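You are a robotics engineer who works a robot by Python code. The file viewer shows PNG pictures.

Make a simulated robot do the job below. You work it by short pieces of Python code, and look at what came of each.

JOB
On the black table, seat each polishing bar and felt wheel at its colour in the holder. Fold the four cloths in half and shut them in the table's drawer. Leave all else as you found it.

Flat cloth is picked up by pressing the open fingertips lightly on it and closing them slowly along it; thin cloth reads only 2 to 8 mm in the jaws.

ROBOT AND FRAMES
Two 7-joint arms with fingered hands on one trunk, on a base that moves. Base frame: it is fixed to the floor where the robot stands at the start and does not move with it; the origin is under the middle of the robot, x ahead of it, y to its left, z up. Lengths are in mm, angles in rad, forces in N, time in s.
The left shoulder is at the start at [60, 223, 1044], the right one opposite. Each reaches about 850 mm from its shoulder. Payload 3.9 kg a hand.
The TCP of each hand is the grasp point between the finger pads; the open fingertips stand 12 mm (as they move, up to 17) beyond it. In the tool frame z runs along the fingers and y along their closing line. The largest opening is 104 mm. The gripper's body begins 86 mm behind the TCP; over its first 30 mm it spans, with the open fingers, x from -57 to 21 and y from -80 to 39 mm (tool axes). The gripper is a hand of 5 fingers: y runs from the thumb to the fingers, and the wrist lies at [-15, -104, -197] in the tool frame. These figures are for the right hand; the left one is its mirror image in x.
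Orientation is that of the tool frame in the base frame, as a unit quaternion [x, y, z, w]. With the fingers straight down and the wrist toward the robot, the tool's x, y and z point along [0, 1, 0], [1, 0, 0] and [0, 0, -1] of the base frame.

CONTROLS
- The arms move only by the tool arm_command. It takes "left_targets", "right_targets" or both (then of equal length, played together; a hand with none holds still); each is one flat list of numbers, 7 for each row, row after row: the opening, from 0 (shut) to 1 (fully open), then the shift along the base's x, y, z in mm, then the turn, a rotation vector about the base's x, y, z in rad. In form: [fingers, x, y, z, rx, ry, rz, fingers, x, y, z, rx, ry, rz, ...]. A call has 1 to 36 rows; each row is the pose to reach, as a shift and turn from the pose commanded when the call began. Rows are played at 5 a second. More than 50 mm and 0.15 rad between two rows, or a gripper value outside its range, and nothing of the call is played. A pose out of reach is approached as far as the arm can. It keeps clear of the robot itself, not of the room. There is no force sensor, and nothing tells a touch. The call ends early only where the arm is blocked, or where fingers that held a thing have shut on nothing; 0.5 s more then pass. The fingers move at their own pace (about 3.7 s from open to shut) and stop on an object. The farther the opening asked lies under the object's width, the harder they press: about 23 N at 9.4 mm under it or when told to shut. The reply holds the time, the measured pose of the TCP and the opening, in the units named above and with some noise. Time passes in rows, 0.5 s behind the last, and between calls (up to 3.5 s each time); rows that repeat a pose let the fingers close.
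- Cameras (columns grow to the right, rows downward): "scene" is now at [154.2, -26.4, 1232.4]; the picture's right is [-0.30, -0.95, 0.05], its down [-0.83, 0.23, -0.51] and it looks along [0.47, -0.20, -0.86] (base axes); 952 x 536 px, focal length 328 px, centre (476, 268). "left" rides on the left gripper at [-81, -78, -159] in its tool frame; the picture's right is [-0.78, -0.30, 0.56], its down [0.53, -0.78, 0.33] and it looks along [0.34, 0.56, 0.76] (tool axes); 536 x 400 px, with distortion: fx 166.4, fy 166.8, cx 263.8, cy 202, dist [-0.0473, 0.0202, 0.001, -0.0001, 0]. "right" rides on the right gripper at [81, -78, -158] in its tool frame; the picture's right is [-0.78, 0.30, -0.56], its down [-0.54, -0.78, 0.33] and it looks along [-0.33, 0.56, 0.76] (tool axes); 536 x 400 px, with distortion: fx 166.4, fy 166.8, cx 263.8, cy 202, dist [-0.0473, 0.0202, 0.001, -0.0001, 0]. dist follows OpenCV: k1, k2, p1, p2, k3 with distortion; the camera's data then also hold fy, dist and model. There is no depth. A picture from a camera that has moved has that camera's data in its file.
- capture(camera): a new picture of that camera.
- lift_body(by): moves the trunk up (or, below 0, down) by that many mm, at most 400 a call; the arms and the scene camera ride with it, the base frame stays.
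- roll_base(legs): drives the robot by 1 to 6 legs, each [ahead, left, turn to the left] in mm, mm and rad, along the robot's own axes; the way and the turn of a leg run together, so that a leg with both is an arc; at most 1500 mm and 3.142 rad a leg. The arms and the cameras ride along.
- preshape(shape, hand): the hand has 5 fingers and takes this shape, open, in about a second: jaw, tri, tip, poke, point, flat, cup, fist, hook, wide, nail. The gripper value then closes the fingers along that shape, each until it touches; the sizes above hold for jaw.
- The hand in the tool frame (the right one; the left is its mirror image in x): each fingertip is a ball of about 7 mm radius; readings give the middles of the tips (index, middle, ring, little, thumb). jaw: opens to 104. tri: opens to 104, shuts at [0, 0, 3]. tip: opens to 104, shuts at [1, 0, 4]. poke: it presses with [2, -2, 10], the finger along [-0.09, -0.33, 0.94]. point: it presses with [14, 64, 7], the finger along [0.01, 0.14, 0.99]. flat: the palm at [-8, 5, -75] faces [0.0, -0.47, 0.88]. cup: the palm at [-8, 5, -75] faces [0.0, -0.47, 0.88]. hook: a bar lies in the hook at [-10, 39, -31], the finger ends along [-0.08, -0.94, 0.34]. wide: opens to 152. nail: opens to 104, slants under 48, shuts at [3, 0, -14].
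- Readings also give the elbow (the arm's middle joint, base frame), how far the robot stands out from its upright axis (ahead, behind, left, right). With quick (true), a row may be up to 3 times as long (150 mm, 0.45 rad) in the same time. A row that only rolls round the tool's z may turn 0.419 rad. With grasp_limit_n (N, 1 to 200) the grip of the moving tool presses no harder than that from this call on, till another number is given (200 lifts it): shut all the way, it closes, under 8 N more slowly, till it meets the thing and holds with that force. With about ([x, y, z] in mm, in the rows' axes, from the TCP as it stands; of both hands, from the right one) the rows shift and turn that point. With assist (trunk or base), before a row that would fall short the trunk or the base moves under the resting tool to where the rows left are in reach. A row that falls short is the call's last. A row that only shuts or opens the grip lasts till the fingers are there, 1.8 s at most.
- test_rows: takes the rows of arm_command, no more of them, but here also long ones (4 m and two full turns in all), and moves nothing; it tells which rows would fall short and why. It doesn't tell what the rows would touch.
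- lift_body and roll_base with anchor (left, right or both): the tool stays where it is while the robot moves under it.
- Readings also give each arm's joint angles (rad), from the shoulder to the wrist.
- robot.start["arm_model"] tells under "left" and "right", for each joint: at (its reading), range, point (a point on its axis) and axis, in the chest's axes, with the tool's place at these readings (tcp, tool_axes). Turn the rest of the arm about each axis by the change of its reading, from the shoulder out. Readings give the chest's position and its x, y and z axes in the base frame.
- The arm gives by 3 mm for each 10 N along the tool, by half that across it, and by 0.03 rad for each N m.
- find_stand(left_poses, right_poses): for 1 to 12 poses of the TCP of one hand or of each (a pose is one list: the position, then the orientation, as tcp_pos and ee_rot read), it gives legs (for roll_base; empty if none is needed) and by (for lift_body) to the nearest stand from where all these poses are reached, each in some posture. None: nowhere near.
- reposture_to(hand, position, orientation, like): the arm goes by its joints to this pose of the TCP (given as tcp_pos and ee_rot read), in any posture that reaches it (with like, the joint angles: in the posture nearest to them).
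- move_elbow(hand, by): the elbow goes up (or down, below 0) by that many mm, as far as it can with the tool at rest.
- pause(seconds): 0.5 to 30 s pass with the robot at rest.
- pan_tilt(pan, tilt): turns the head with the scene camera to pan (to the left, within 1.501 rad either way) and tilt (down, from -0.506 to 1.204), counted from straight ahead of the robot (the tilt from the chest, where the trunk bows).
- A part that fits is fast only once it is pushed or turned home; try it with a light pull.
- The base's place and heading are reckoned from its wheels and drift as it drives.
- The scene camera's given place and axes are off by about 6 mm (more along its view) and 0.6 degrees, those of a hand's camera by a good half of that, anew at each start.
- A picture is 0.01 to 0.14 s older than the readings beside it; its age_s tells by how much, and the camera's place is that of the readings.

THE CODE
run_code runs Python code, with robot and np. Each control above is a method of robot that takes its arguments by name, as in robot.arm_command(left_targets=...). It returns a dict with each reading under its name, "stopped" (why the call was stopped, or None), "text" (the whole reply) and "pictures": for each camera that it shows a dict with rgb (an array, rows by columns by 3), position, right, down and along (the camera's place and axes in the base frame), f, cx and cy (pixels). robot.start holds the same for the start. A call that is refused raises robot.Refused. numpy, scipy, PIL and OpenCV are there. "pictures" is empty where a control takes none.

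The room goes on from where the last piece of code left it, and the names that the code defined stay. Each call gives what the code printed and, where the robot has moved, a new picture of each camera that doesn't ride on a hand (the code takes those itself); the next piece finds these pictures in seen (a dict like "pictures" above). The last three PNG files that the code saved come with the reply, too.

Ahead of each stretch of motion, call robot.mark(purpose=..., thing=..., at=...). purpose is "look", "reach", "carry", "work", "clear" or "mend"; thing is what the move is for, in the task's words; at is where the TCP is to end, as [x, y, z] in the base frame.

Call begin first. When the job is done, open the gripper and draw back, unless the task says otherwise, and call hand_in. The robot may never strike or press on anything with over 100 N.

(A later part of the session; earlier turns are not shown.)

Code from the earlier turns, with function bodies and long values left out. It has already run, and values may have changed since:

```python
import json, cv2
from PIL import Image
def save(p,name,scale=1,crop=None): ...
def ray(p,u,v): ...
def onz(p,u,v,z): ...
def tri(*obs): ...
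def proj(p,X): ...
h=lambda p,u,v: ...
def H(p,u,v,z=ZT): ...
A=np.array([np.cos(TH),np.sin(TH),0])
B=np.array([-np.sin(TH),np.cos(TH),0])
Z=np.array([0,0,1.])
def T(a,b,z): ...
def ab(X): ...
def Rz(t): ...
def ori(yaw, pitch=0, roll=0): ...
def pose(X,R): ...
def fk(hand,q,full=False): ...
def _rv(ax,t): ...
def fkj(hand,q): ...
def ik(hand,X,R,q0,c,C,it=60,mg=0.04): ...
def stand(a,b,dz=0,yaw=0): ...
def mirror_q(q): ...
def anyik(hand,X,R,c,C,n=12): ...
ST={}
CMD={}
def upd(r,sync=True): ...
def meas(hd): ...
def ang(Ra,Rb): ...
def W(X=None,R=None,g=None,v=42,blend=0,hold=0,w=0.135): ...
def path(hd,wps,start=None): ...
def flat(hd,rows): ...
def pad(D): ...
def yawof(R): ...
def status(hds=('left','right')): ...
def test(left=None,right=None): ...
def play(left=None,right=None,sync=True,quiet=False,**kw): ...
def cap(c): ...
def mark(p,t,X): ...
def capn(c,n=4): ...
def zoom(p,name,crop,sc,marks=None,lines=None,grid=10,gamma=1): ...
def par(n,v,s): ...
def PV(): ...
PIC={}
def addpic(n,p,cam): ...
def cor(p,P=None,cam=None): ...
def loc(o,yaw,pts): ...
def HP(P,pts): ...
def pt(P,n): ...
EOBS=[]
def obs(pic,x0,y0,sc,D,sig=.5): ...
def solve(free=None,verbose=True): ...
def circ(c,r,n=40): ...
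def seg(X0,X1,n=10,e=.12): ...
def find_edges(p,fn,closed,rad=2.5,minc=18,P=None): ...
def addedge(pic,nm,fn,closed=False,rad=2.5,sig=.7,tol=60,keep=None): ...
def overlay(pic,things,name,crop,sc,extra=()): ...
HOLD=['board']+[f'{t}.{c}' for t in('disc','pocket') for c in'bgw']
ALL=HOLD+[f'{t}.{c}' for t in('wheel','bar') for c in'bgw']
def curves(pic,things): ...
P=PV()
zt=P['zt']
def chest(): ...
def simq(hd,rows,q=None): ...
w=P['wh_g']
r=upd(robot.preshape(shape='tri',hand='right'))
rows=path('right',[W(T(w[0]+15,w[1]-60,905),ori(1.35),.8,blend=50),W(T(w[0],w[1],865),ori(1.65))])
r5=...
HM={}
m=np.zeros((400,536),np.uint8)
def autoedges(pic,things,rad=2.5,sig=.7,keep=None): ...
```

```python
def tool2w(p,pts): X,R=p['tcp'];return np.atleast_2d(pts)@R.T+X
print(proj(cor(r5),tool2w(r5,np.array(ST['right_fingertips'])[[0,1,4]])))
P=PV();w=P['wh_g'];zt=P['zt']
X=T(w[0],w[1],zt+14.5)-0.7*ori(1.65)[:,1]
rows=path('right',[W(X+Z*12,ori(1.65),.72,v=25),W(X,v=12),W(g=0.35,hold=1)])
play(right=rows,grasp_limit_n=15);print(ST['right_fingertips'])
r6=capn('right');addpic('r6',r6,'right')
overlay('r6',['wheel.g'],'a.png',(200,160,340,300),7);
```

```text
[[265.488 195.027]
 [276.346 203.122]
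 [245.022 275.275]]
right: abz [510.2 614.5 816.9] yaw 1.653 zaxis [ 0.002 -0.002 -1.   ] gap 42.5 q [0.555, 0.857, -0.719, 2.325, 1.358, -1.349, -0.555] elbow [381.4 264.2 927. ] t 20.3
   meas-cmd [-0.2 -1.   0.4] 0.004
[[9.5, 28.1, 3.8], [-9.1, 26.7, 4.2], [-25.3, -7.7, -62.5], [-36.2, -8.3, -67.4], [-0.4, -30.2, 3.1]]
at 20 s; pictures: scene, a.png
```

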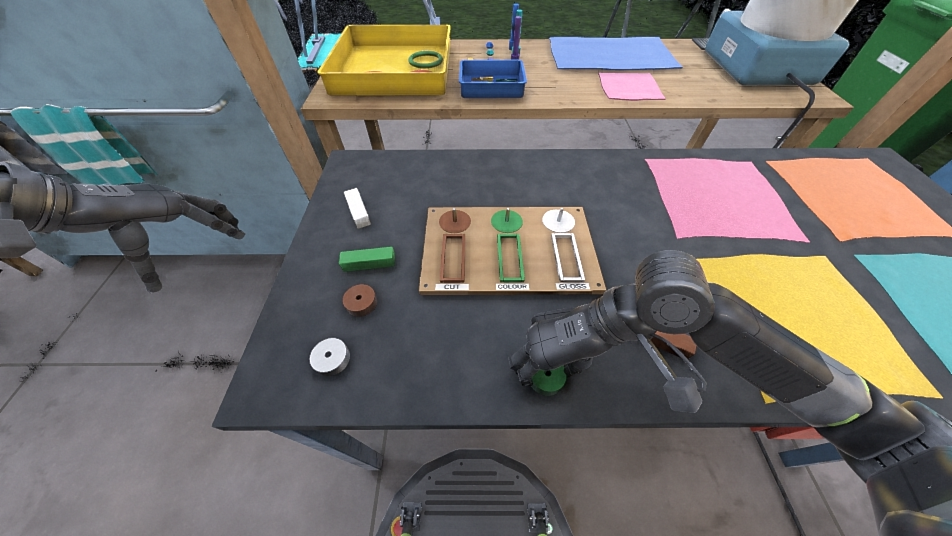

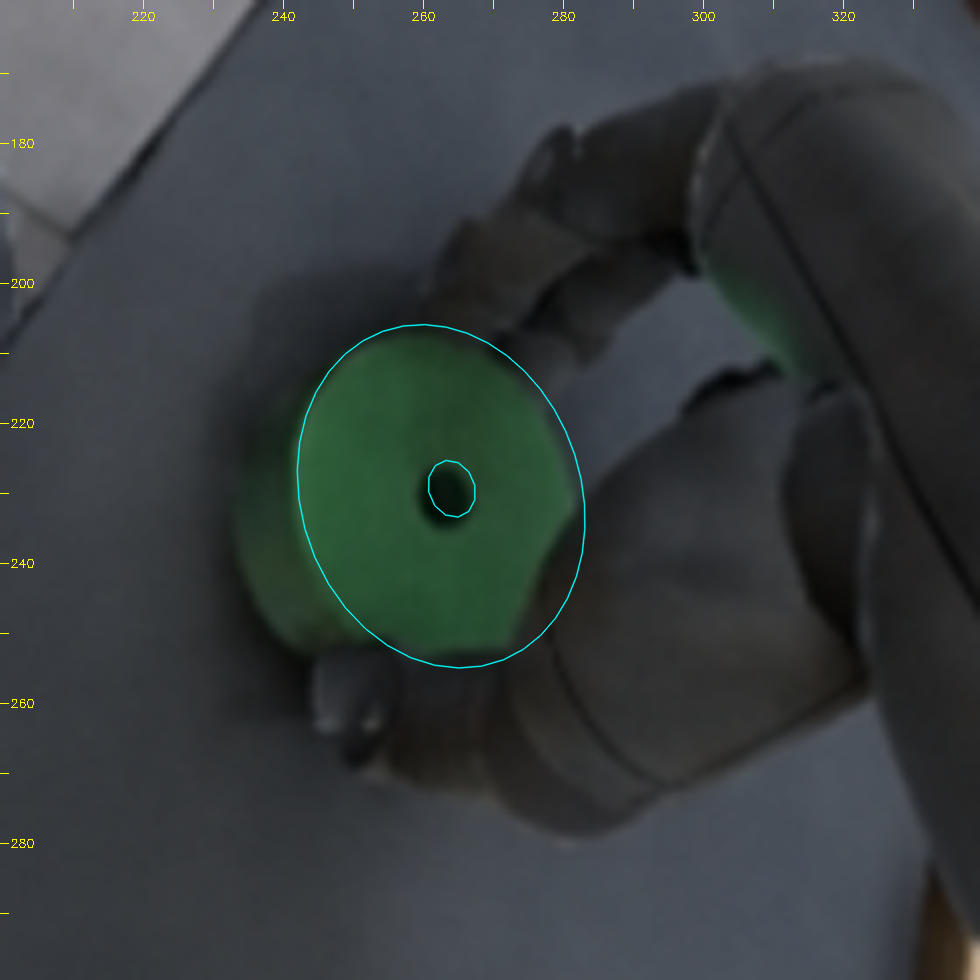

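```python
tips=np.array(ST['right_fingertips'])
c=cor(r6);ex=[]
for t in tool2w(r6,tips[[0,1,4]]):
    th=np.linspace(0,6.283,20);ex.append(t+7*(np.outer(np.cos(th),c['right'])+np.outer(np.sin(th),c['down'])))
P=PV();ex.append(circ(pt(P,'hole.g')-Z*P['wh'][1],28))
r6b=capn('right');print(robot.capture(camera='right')['text'])
im=zoom(r6b,'a.png',(220,170,320,290),9,lines=[proj(c,e) for e in ex],gamma=.55)
zoom(r6b,'b.png',(220,170,320,290),9,gamma=.55)
zoom(capn('scene'),'c.png',(495,330,605,410),10,gamma=.6);
```

```text
taken
at 20 s; pictures: a.png, b.png, c.png
```

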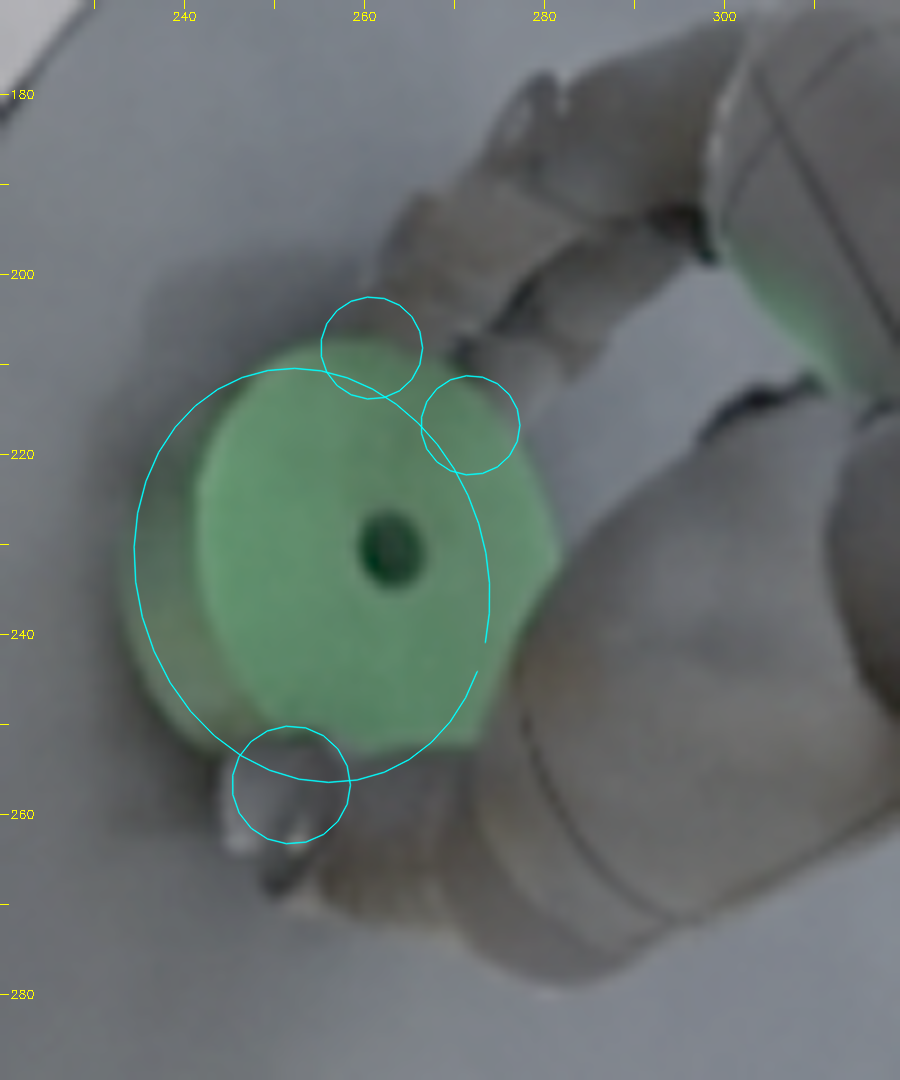

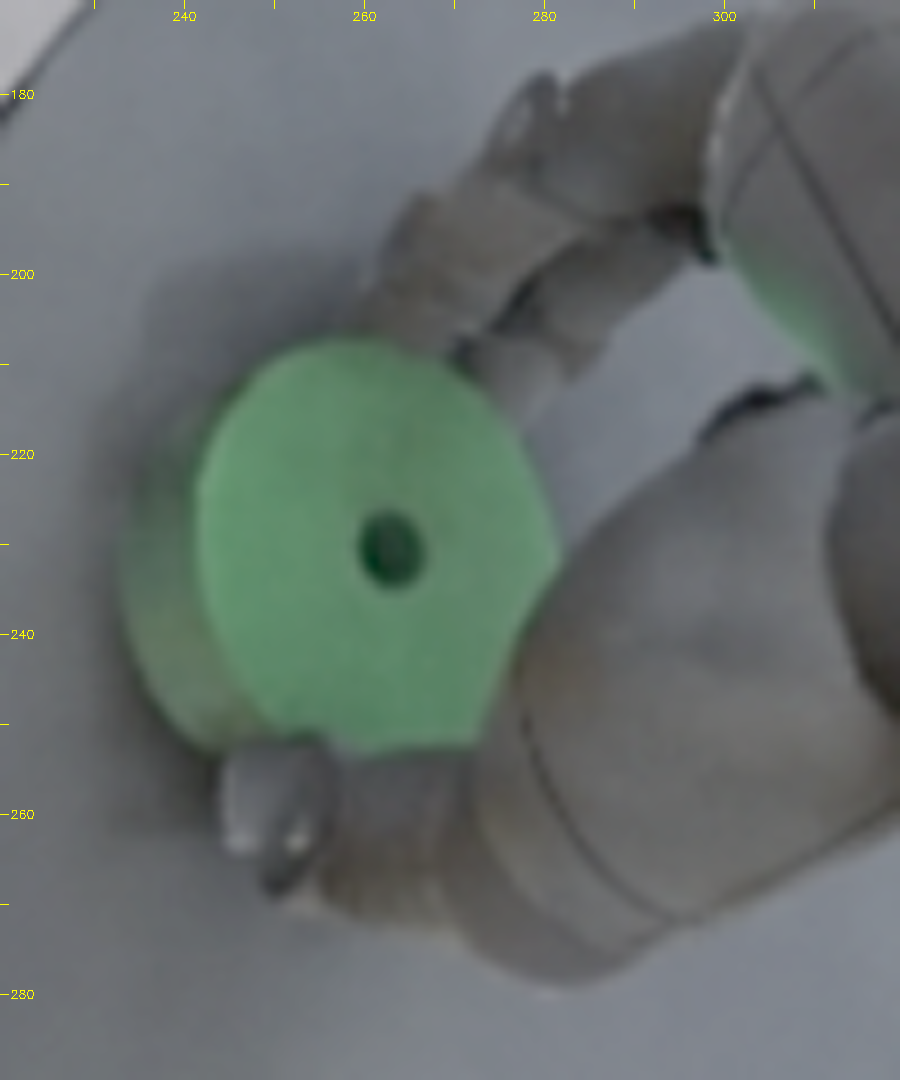

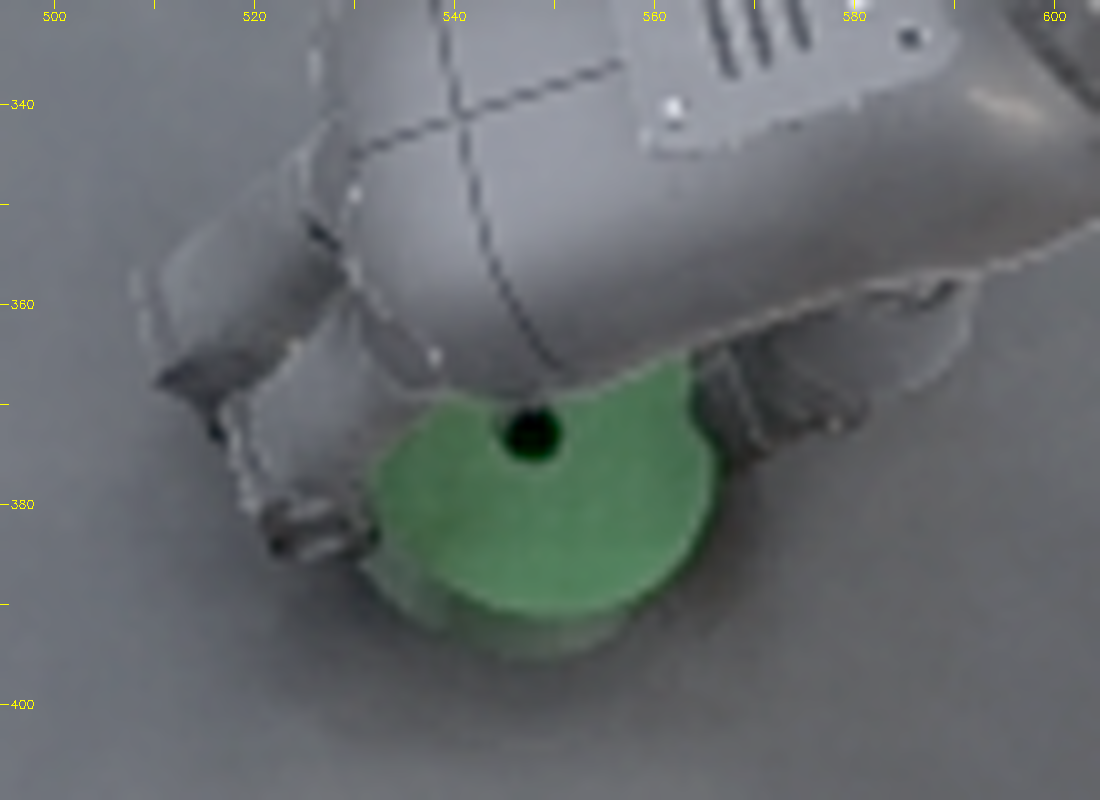

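```python
pn=pt(P,'pint.g');X0=CMD['right'][0]
mark("carry","green felt wheel",pt(P,'pinb.g')+Z*14.5)
rows=path('right',[W(X0+Z*75+A*10,blend=45,v=35),W(pn+Z*50-A*30,ori(1.3),blend=30),W(pn+Z*27,v=20)])
if 'every row' in test(right=rows):
    play(right=rows);print(ST['right_fingertips'])
    r7=capn('right');addpic('r7',r7,'right');s7=capn('scene');addpic('s7',s7,'scene')
    overlay('r7',HOLD,'a.png',(60,60,400,400),4);overlay('s7',HOLD,'b.png',(440,150,600,260),8)
```

```text
11 rows: every row is in reach
right fingertips at the last pose, as now bent (base frame): [[942.0, 537.0, 871.0], [958.0, 528.0, 871.0], [958.0, 491.0, 937.0], [967.0, 485.0, 942.0], [925.0, 480.0, 872.0]]
right: abz [838.1 661.1 874.3] yaw 1.301 zaxis [-0.    -0.006 -1.   ] gap 42.5 q [1.216, 0.281, -0.784, 1.073, 1.302, -1.401, -0.761] elbow [560.3 426.2 997. ] t 23.5
   meas-cmd [ 1.   0.7 -1. ] 0.0061
[[9.5, 28.1, 3.8], [-9.1, 26.7, 4.2], [-24.8, -3.5, -65.7], [-37.0, -6.4, -71.4], [-0.4, -30.2, 3.1]]
at 24 s; pictures: scene, a.png, b.png
```

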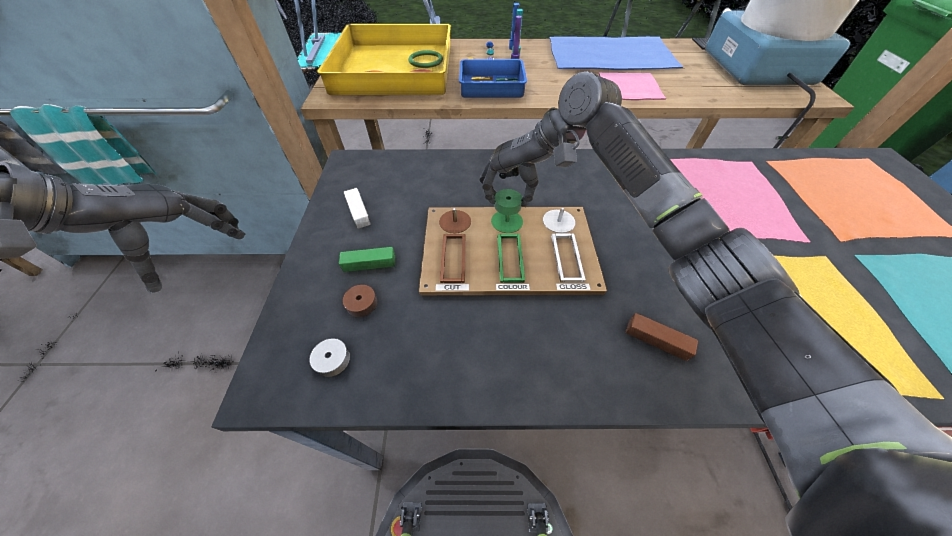

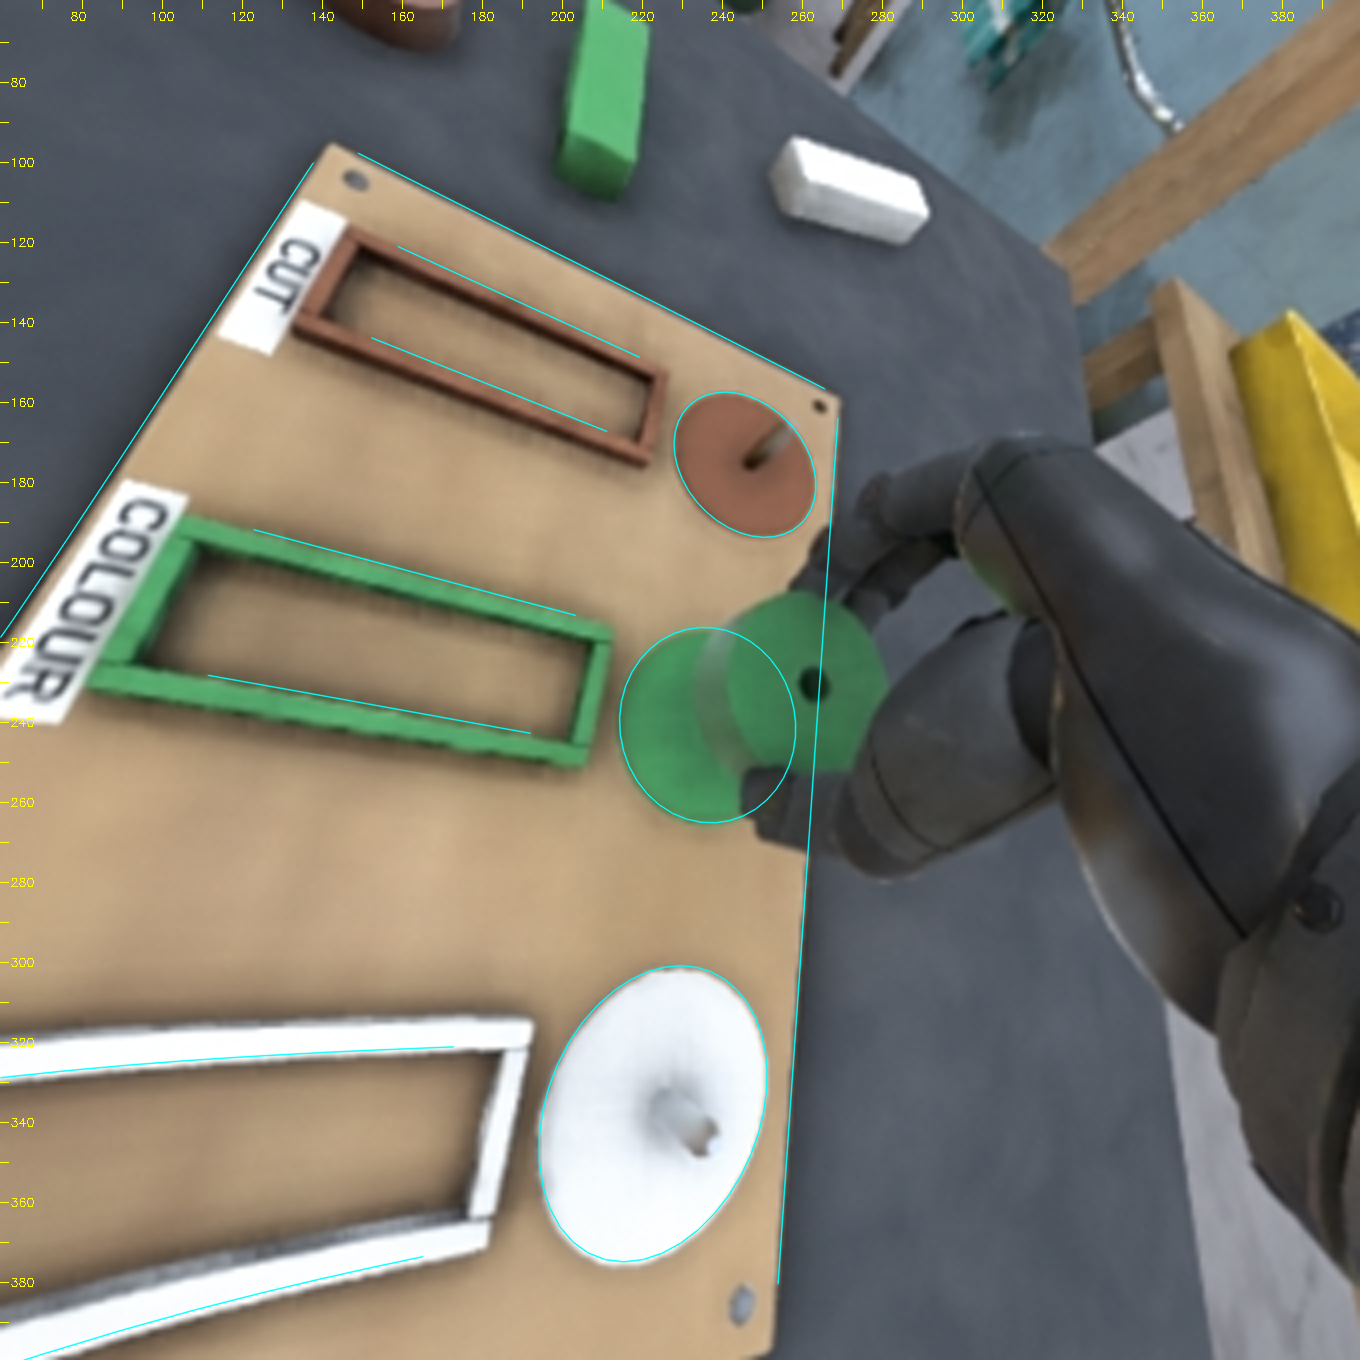

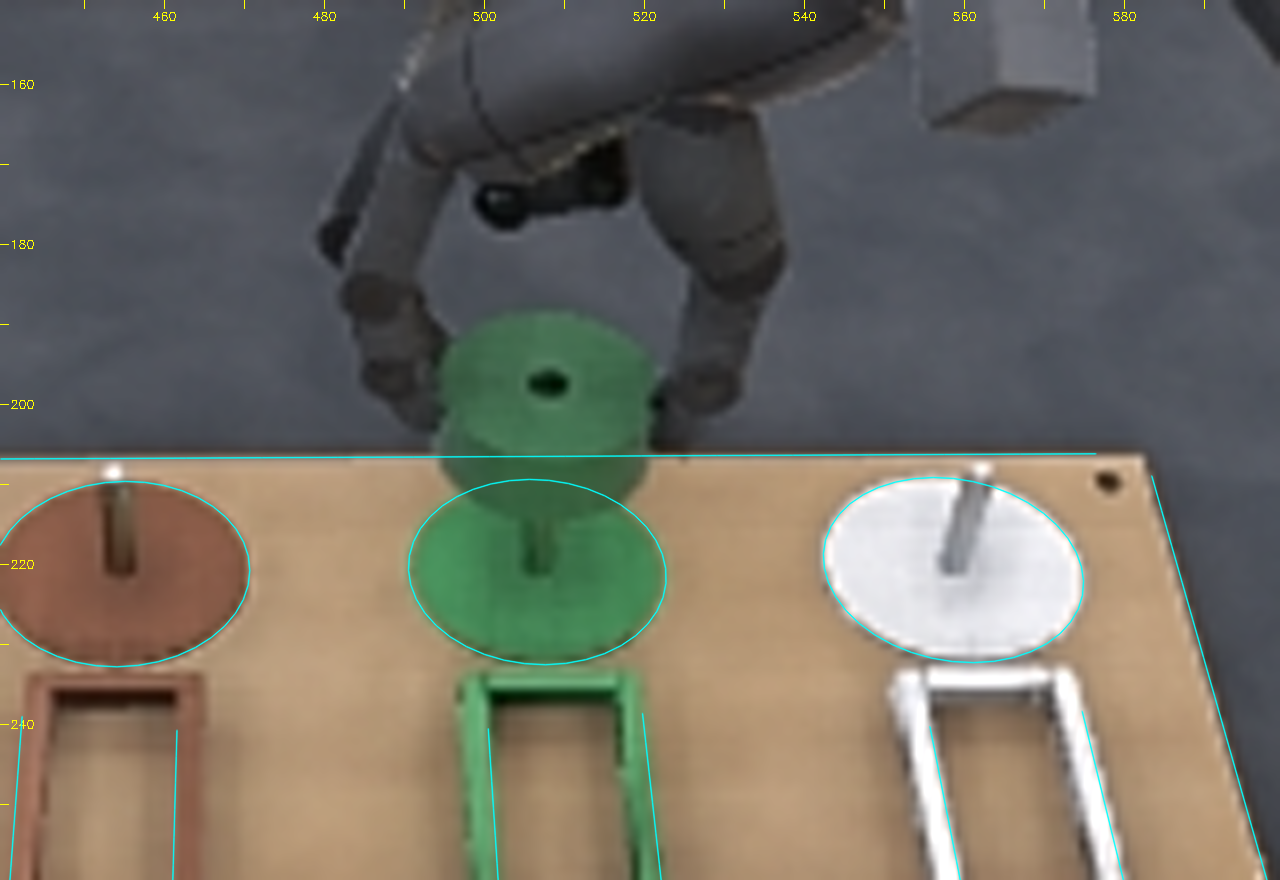

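```python
obs('r7',60,60,4,{'screw.NL':(356,180),'screw.FL':(820,406),'screw.FR':(742,1305),'board.NL':(331,142),'board.FL':(841,398),'pinb.b':(752,462),'pk.b.NL':(349,226),'pk.b.FL':(668,371),'pk.g.NL':(181,514),'pk.g.FL':(613,626),'pk.g.FR':(587,765),'pk.w.FL':(534,1019),'pk.w.FR':(488,1247),'pint.w':(704,1139)},.5)
obs('s7',440,150,8,{'screw.FR':(1108,481),'pint.b':(114,474),'pint.w':(982,472)},.5)
def wframe(P,n):
    v=P[n];nrm=Z+v[3]*A+v[4]*B;nrm/=np.linalg.norm(nrm);e1=np.cross(B,nrm);e1/=np.linalg.norm(e1);return T(*v[:3]),e1,np.cross(nrm,e1),nrm
def wcirc(P,n,r,dz=0,N=40,t0=0,t1=2*np.pi):
    c,e1,e2,nrm=wframe(P,n);t=np.linspace(t0,t1,N,endpoint=False)[:,None];return c+dz*nrm+r*(np.cos(t)*e1+np.sin(t)*e2)
_pt=pt
def pt(P,n): return T(*P[n][:3]) if n.startswith('held') else _pt(P,n)
def heldedges(pic,n,rad=2,bottom=True,tol=70):
    o=cor(PIC[pic])['position']-pt(PV(),n);t=np.arctan2(o@B,o@A);cam=PIC[pic]['cam']
    kp=(lambda uv,cols:HM[cam][np.clip(uv[:,1].round().astype(int),0,399),np.clip(uv[:,0].round().astype(int),0,535)]==0) if cam in HM else None
    out=[]
    for k in range(4):
        out.append(addedge(pic,n+f'top{k}',lambda P,k=k:wcirc(P,n,P['wh'][0],0,10,t+(k-.5)*np.pi/2,t+(k+.5)*np.pi/2),False,rad,.8,tol,kp))
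    out.append(addedge(pic,n+'hole',lambda P:wcirc(P,n,P['hr'],0,12),True,rad,.6,tol))
    if bottom:out.append(addedge(pic,n+'bot',lambda P:wcirc(P,n,P['wh'][0],-P['wh'][1],12,t-1,t+1.15),False,rad,.8,tol,kp))
    return out
def heldoverlay(pic,n,name,sc=10,half=40):
    P=PV();uv=proj(cor(PIC[pic]),pt(P,n))[0];cl=lambda x:np.vstack([x,x[:1]])
    return overlay(pic,HOLD,name,(int(uv[0]-half),int(uv[1]-half),int(uv[0]+half),int(uv[1]+half)),sc,extra=[cl(wcirc(P,n,P['wh'][0])),cl(wcirc(P,n,P['hr'])),cl(wcirc(P,n,P['wh'][0],-P['wh'][1]))])
X=ab(meas('right')[0]);par('held1',[X[0],X[1],X[2]+4.5,0,0],[5,5,2,.06,.06])
obs('r7',60,60,4,{'held1':(815,684)},.4);obs('s7',440,150,8,{'held1':(548,383)},.3)
solve(verbose=False)
for it in range(2):
    autoedges('r7',HOLD+['bar.w','bar.g'],2);autoedges('s7',HOLD,1.5);print(heldedges('r7','held1'),heldedges('s7','held1',1.5));SD=solve(verbose=it==1)
P=PV();c_,e1,e2,nrm=wframe(P,'held1')
print('hole top',ab(c_),'bottom',ab(c_-nrm*P['wh'][1]),'pin top',ab(pt(P,'pint.g')),'tcp',ab(meas('right')[0]))
print('in tool',meas('right')[1].T@(c_-meas('right')[0]))
Image.fromarray(np.hstack([heldoverlay('r7','held1',None,10,40),heldoverlay('s7','held1',None,16,25)])).save('a.png')
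overlay('r7',ALL,'b.png',(60,60,400,400),3);
```

```text
[8, 0, 4, 0, 12, 6] [10, 9, 10, 10, 12, 7]
[8, 0, 4, 0, 12, 6] [9, 9, 10, 10, 12, 7]
c_scene [ 6.45   3.297 -0.585 -0.    -0.004 -0.001] +- [1.2   1.415 1.621 0.002 0.002 0.002]
c_left [-1.567  0.322 -2.279 -0.002  0.012  0.004] +- [1.656 1.416 1.656 0.002 0.002 0.002]
c_right [ 1.68   1.185 -0.087 -0.005 -0.001  0.005] +- [1.007 0.775 1.242 0.002 0.001 0.002]
zt [801.94] +- [1.621]
hold [771.459 658.796   0.011] +- [0.876 0.821 0.002]
bh [12.37] +- [0.547]
board [109.339 169.85 ] +- [0.289 0.414]
scr [11.616] +- [0.22]
sp [110.319] +- [0.267]
pk [-34.107  57.13   22.643] +- [0.239 0.209 0.108]
wt [6.207] +- [0.172]
ph [6.837] +- [0.221]
da [65.607] +- [0.223]
dr [34.057] +- [0.106]
pinh [34.045] +- [0.438]
bar [49.64  14.625 25.788] +- [0.179 0.11  0.52 ]
wh [27.862 19.446] +- [0.096 0.502]
hr [4.748] +- [0.108]
bar_w [876.22  986.232   0.459] +- [1.48  1.411 0.007]
bar_g [733.463 934.077  -1.427] +- [1.152 1.179 0.006]
bar_b [574.891 420.49    1.051] +- [0.633 0.656 0.005]
wh_w [537.835 955.229] +- [1.045 1.16 ]
wh_b [642.877 930.134] +- [1.067 1.116]
wh_g [510.468 616.164] +- [0.577 0.598]
held1 [838.082 661.313 878.008   0.038  -0.003] +- [1.016 0.933 1.516 0.014 0.019]
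  outlier r4 pint.w [ 0.75 -1.01]
  outlier r4 pk.g.FR [1.26 0.75]
  outlier r7 pint.w [2.18 1.15]
rms pts 0.4383781233704378
rms edges {'s4': 0.21, 'r7': 0.24, 'r5': 0.26, 'l4': 0.39, 's7': 0.27, 'r4': 0.34}
hole top [838.1 661.3 878. ] bottom [837.3 661.4 858.6] pin top [837.1 659.5 848.4] tcp [838.1 661.1 874.3]
in tool [ 0.085  0.173 -3.709]
code11:23: RuntimeWarning: invalid value encountered in cast
  cv2.polylines(im,[(f(L)*16).round().astype(np.int32)],False,(0,255,255),1,cv2.LINE_AA,4)
at 24 s; pictures: a.png, b.png
```

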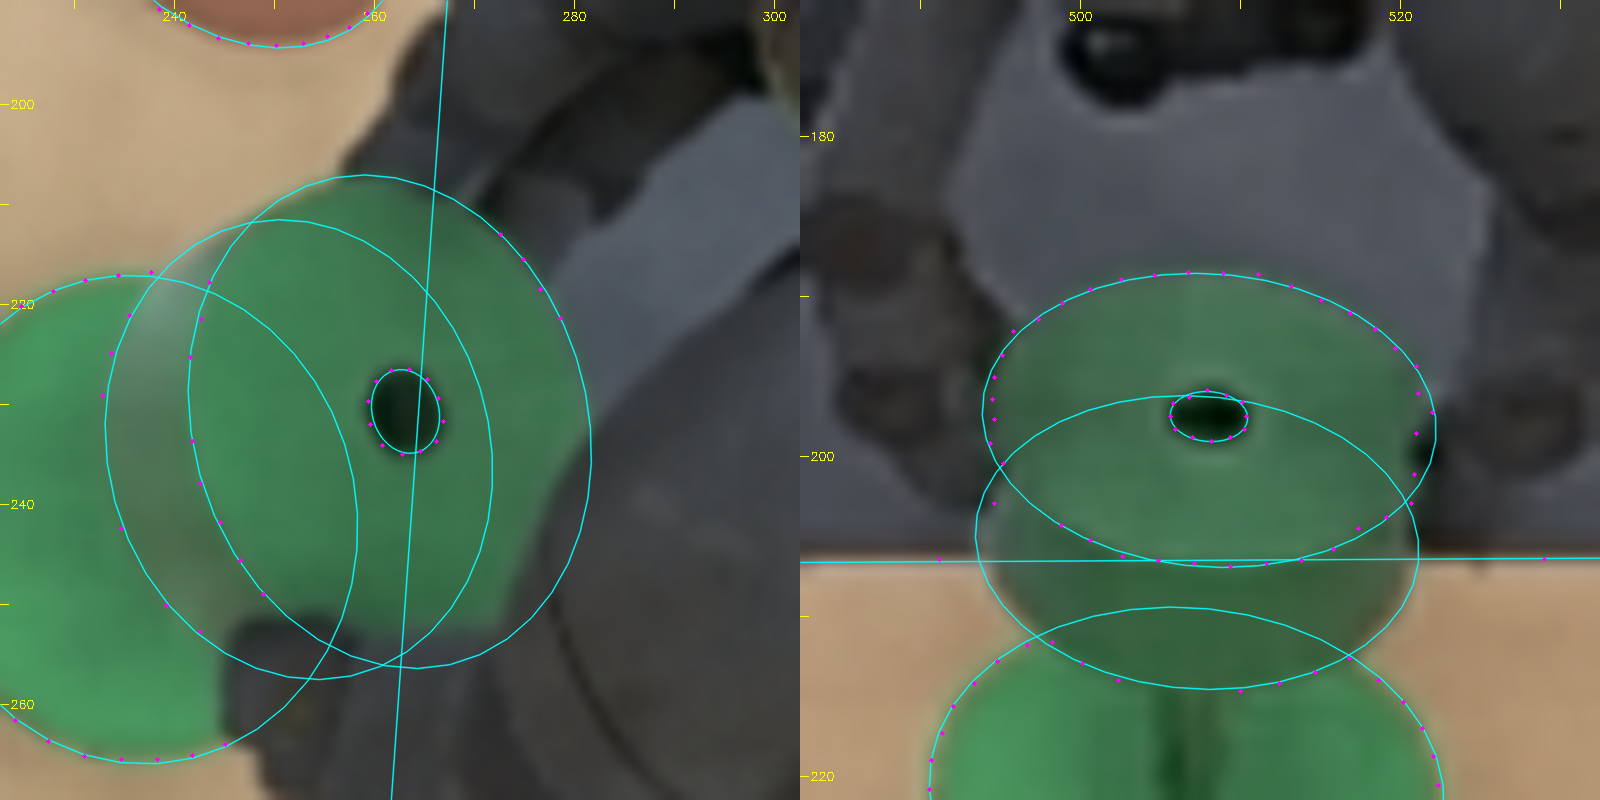

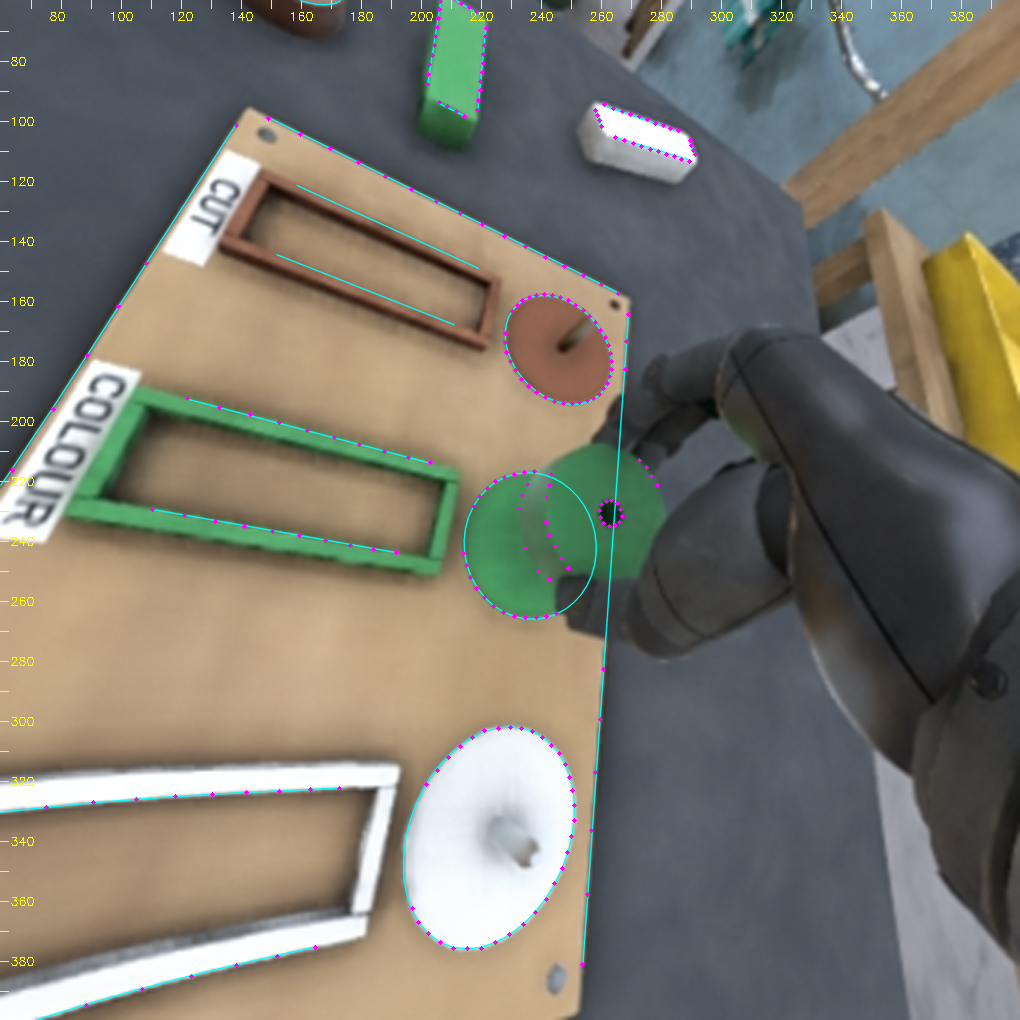

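```python
def holeuv(p,guess=(263,230.5),r=7):
    g=p['rgb'].astype(float).max(2);u,v=int(round(guess[0])),int(round(guess[1]));w=g[v-r:v+r+1,u-r:u+r+1]
    th=(np.median(w)+w.min())/2;m=np.clip(np.median(w)*.9-w,0,np.median(w)*.9-th*.8);yy,xx=np.mgrid[v-r:v+r+1,u-r:u+r+1]
    return np.array([(m*xx).sum(),(m*yy).sum()])/m.sum()
d=pt(P,'pint.g')-(c_-nrm*P['wh'][1]*.7);d[2]=0;print(ab(d))
X0=meas('right')[0];CMD['right']=(X0,CMD['right'][1])
rows=path('right',[W(X0+d-Z*5,v=4),W(X0+d-Z*19,v=4)])
play(right=rows,sync=False);print(ST['right_fingertips'])
r8=capn('right',2);s8=capn('scene',2);print(holeuv(r7),holeuv(r8))
Image.fromarray(np.hstack([zoom(r8,None,(220,190,300,270),10),zoom(s8,None,(483,180,533,230),16)])).save('a.png')
```

```text
[-0.5 -1.9  0. ]
right: abz [836.8 659.7 855.8] yaw 1.301 zaxis [-0.    -0.006 -1.   ] gap 42.5 q [1.185, 0.283, -0.787, 1.068, 1.295, -1.377, -0.782] elbow [556.4 425.5 988.1] t 25.1
   meas-cmd [-0.8  0.4  0.5] 0.0
[[9.5, 28.1, 3.8], [-9.1, 26.7, 4.2], [-24.8, -3.5, -65.7], [-37.0, -6.4, -71.4], [-0.4, -30.2, 3.1]]
[263.058 230.792] [263.048 230.776]
at 25 s; pictures: scene, a.png
```

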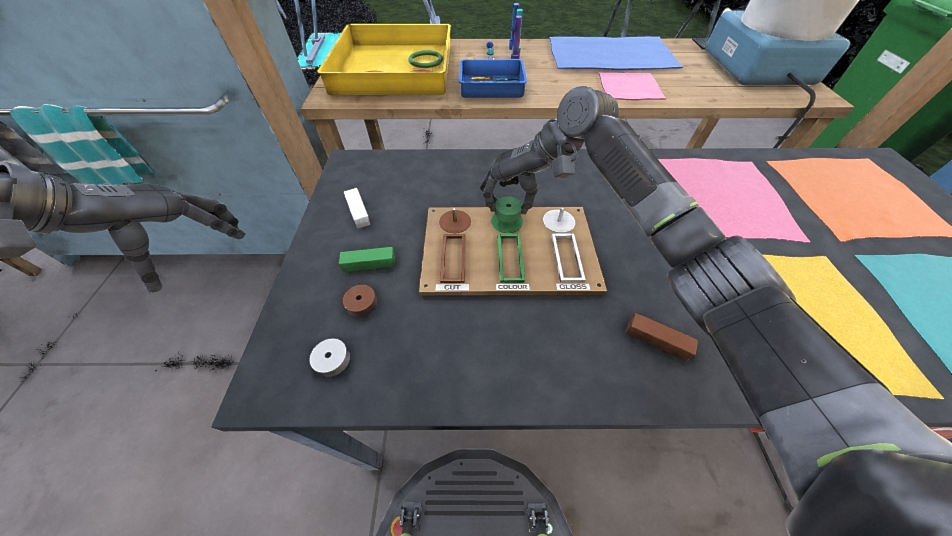

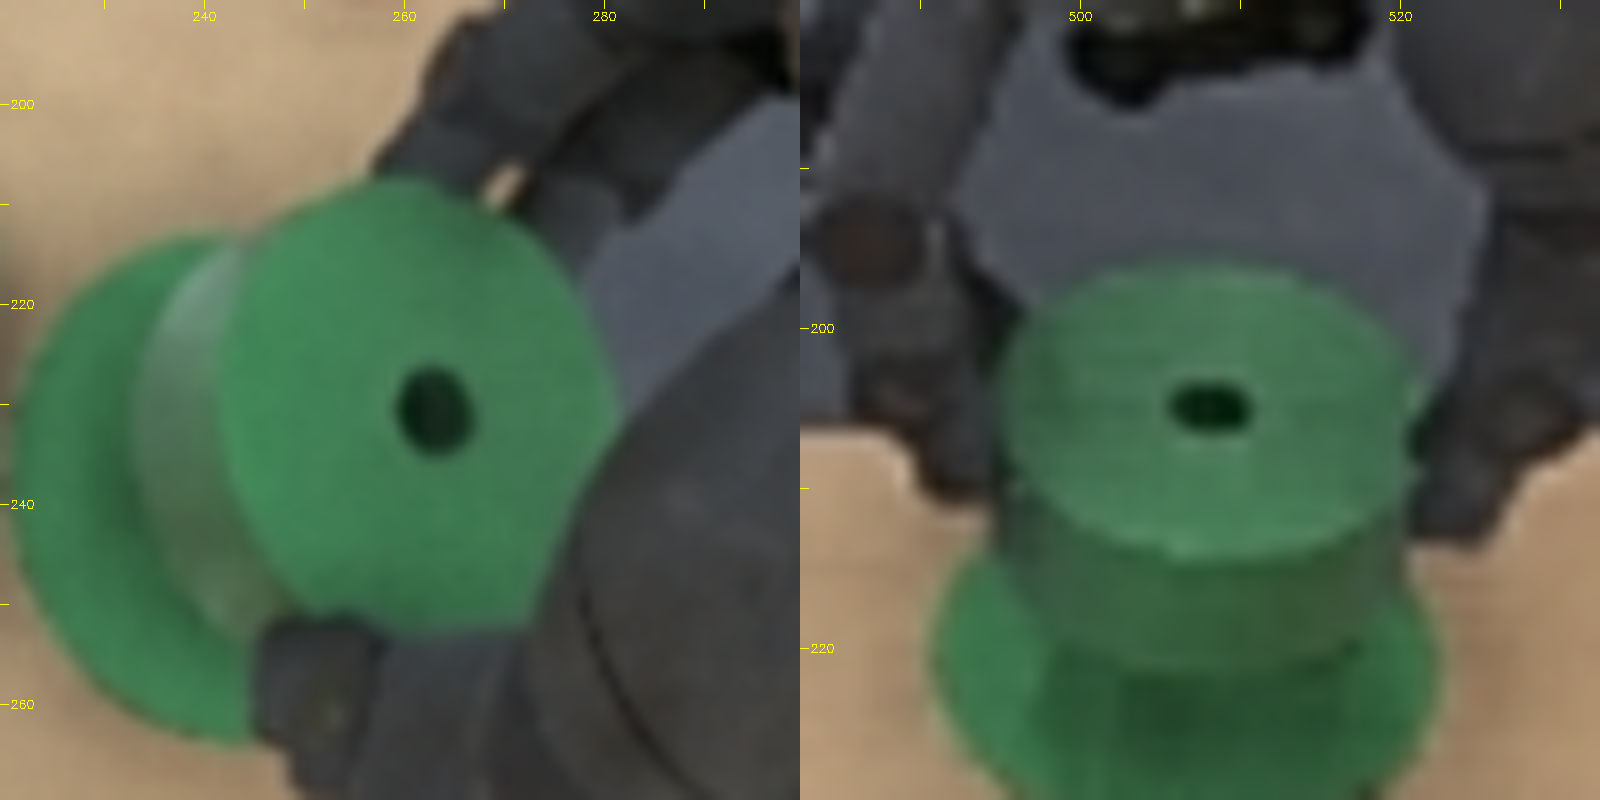

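```python
X0=CMD['right'][0].copy();X1=X0.copy();X1[2]=828.3
rows=path('right',[W(X1+Z*5,v=7),W(X1,v=3)])
play(right=rows,sync=False);print(ST['right_fingertips'])
r8=capn('right',2);s8=capn('scene',2);print(holeuv(r8))
Image.fromarray(np.hstack([zoom(r8,None,(220,190,300,270),10),zoom(s8,None,(483,190,533,240),16)])).save('a.png')
```

```text
right: abz [837.3 659.4 831.6] yaw 1.301 zaxis [ 0.002 -0.004 -1.   ] gap 42.5 q [1.152, 0.276, -0.791, 1.042, 1.285, -1.339, -0.82] elbow [551.9 427.8 978. ] t 26.6
   meas-cmd [-0.3  0.2  3.3] 0.0028
[[8.3, 27.3, 5.1], [-9.1, 26.7, 4.2], [-24.8, -3.5, -65.7], [-37.0, -6.4, -71.4], [-0.4, -30.2, 3.1]]
[264.067 230.475]
at 27 s; pictures: scene, a.png
```

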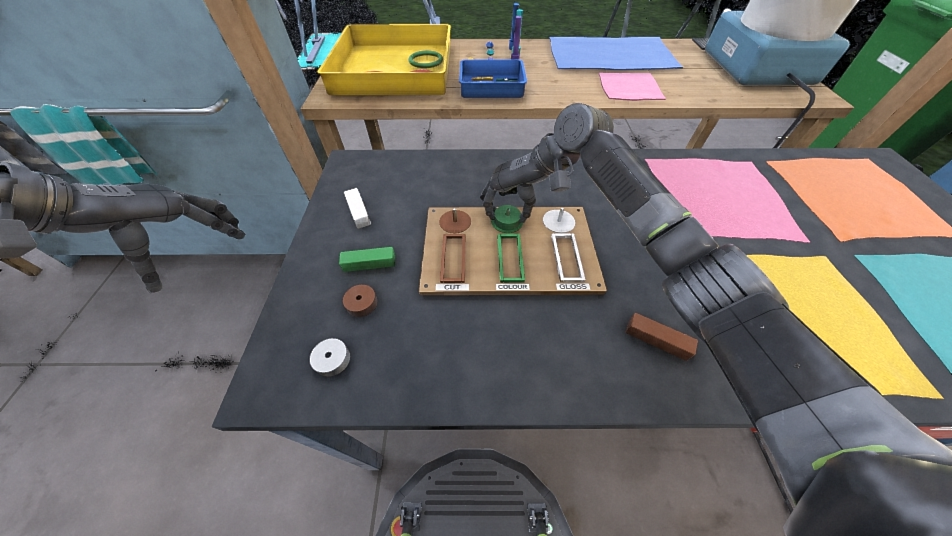

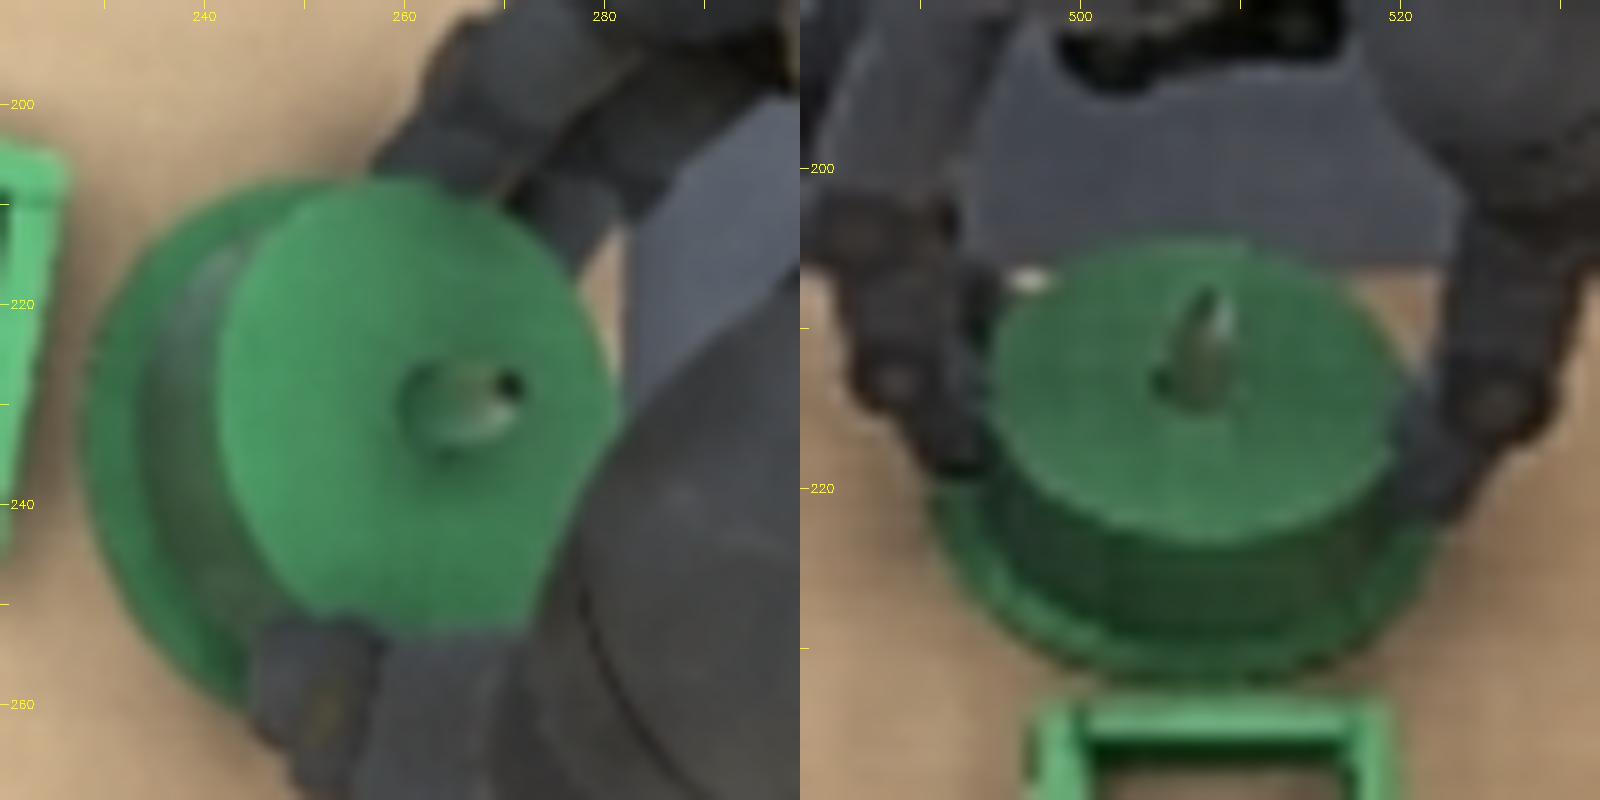

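```python
addpic('r8',r8,'right');addpic('s8',s8,'scene')
X=ab(meas('right')[0]);par('held2',[X[0],X[1],X[2]+3.7,0,0],[3,3,3,.06,.06])
def quick(pics,extra): return solve(free=['p_'+p for p in pics]+extra,verbose=False)
for it in range(2):
    autoedges('r8',[h_ for h_ in HOLD if h_!='disc.g'],2);autoedges('s8',[h_ for h_ in HOLD if h_!='disc.g'],1.5);heldedges('r8','held2');heldedges('s8','held2',1.5)
    EOBS[:]=[e for e in EOBS if e[1]!='held2hole']
    SD=solve(verbose=False)
P=PV();print(P['held2'],SD['held2'],'board top',P['zt']+P['bh'],'wheel h',P['wh'],ab(pt(P,'pinb.g')),'held1',P['held1'])
Image.fromarray(np.hstack([heldoverlay('r8','held2',None,10,40),heldoverlay('s8','held2',None,16,25)])).save('a.png')
```

```text
[837.049 659.417 835.417   0.01    0.021] [0.899 0.835 1.483 0.015 0.021] board top 814.1415254098897 wheel h [27.858 19.619] [837.4 659.4 814.6] held1 [838.37  661.211 877.893   0.037  -0.003]
at 27 s; pictures: a.png
```

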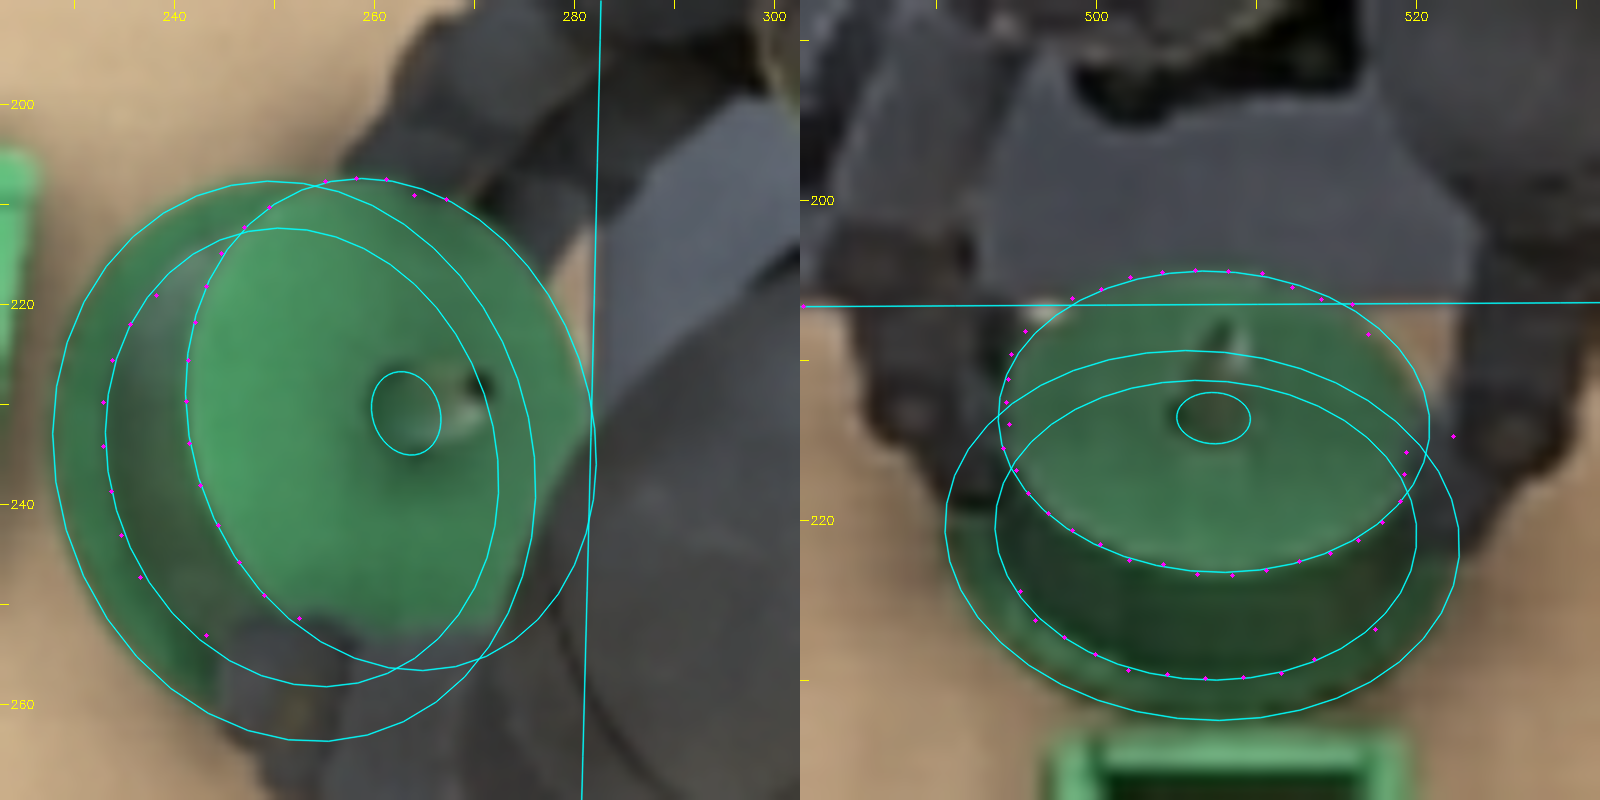

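```python
X0=CMD['right'][0].copy();w=P['wh_b'];zt=P['zt']
rel=path('right',[W(X0+Z*3,g=.72),W(X0+Z*3,g=.72,hold=2),W(X0+Z*65,v=30,blend=25),W(T(w[0]+20,w[1]-40,905),ori(1.15),.78,blend=40),W(T(w[0],w[1],855),ori(1.1),v=35)])
o=simq('right',rel);print(max(x[1] for x in o),o[-1][0],ab(o[-1][2][3]))
if 'every row' in test(right=rel):
    mark("clear","green felt wheel",X0+Z*60)
    play(right=rel[:4],sync=False,quiet=True);print(ST['right_finger_gap'])
    mark("reach","brown felt wheel",T(w[0],w[1],zt+15))
    play(right=rel[4:])
    r9=capn('right');addpic('r9',r9,'right')
    overlay('r9',ALL,'a.png',(0,0,536,400),3)
```

```text
0.06394970502251765 [ 1.053 -0.1   -1.122  1.553  0.735 -1.353  0.252] [537.  556.6 943.8]
15 rows: every row is in reach
right fingertips at the last pose, as now bent (base frame): [[801.0, 833.0, 852.0], [816.0, 823.0, 852.0], [809.0, 788.0, 922.0], [818.0, 779.0, 927.0], [773.0, 782.0, 853.0]]
75.2
right: abz [642.3 930.2 856. ] yaw 1.102 zaxis [ 0.002  0.002 -1.   ] gap 81.4 q [1.183, -0.049, -1.267, 1.56, 0.846, -1.246, 0.367] elbow [558.1 538.5 978. ] t 30.8
   meas-cmd [-0.9 -0.   1. ] 0.0034
at 31 s; pictures: scene, a.png
```

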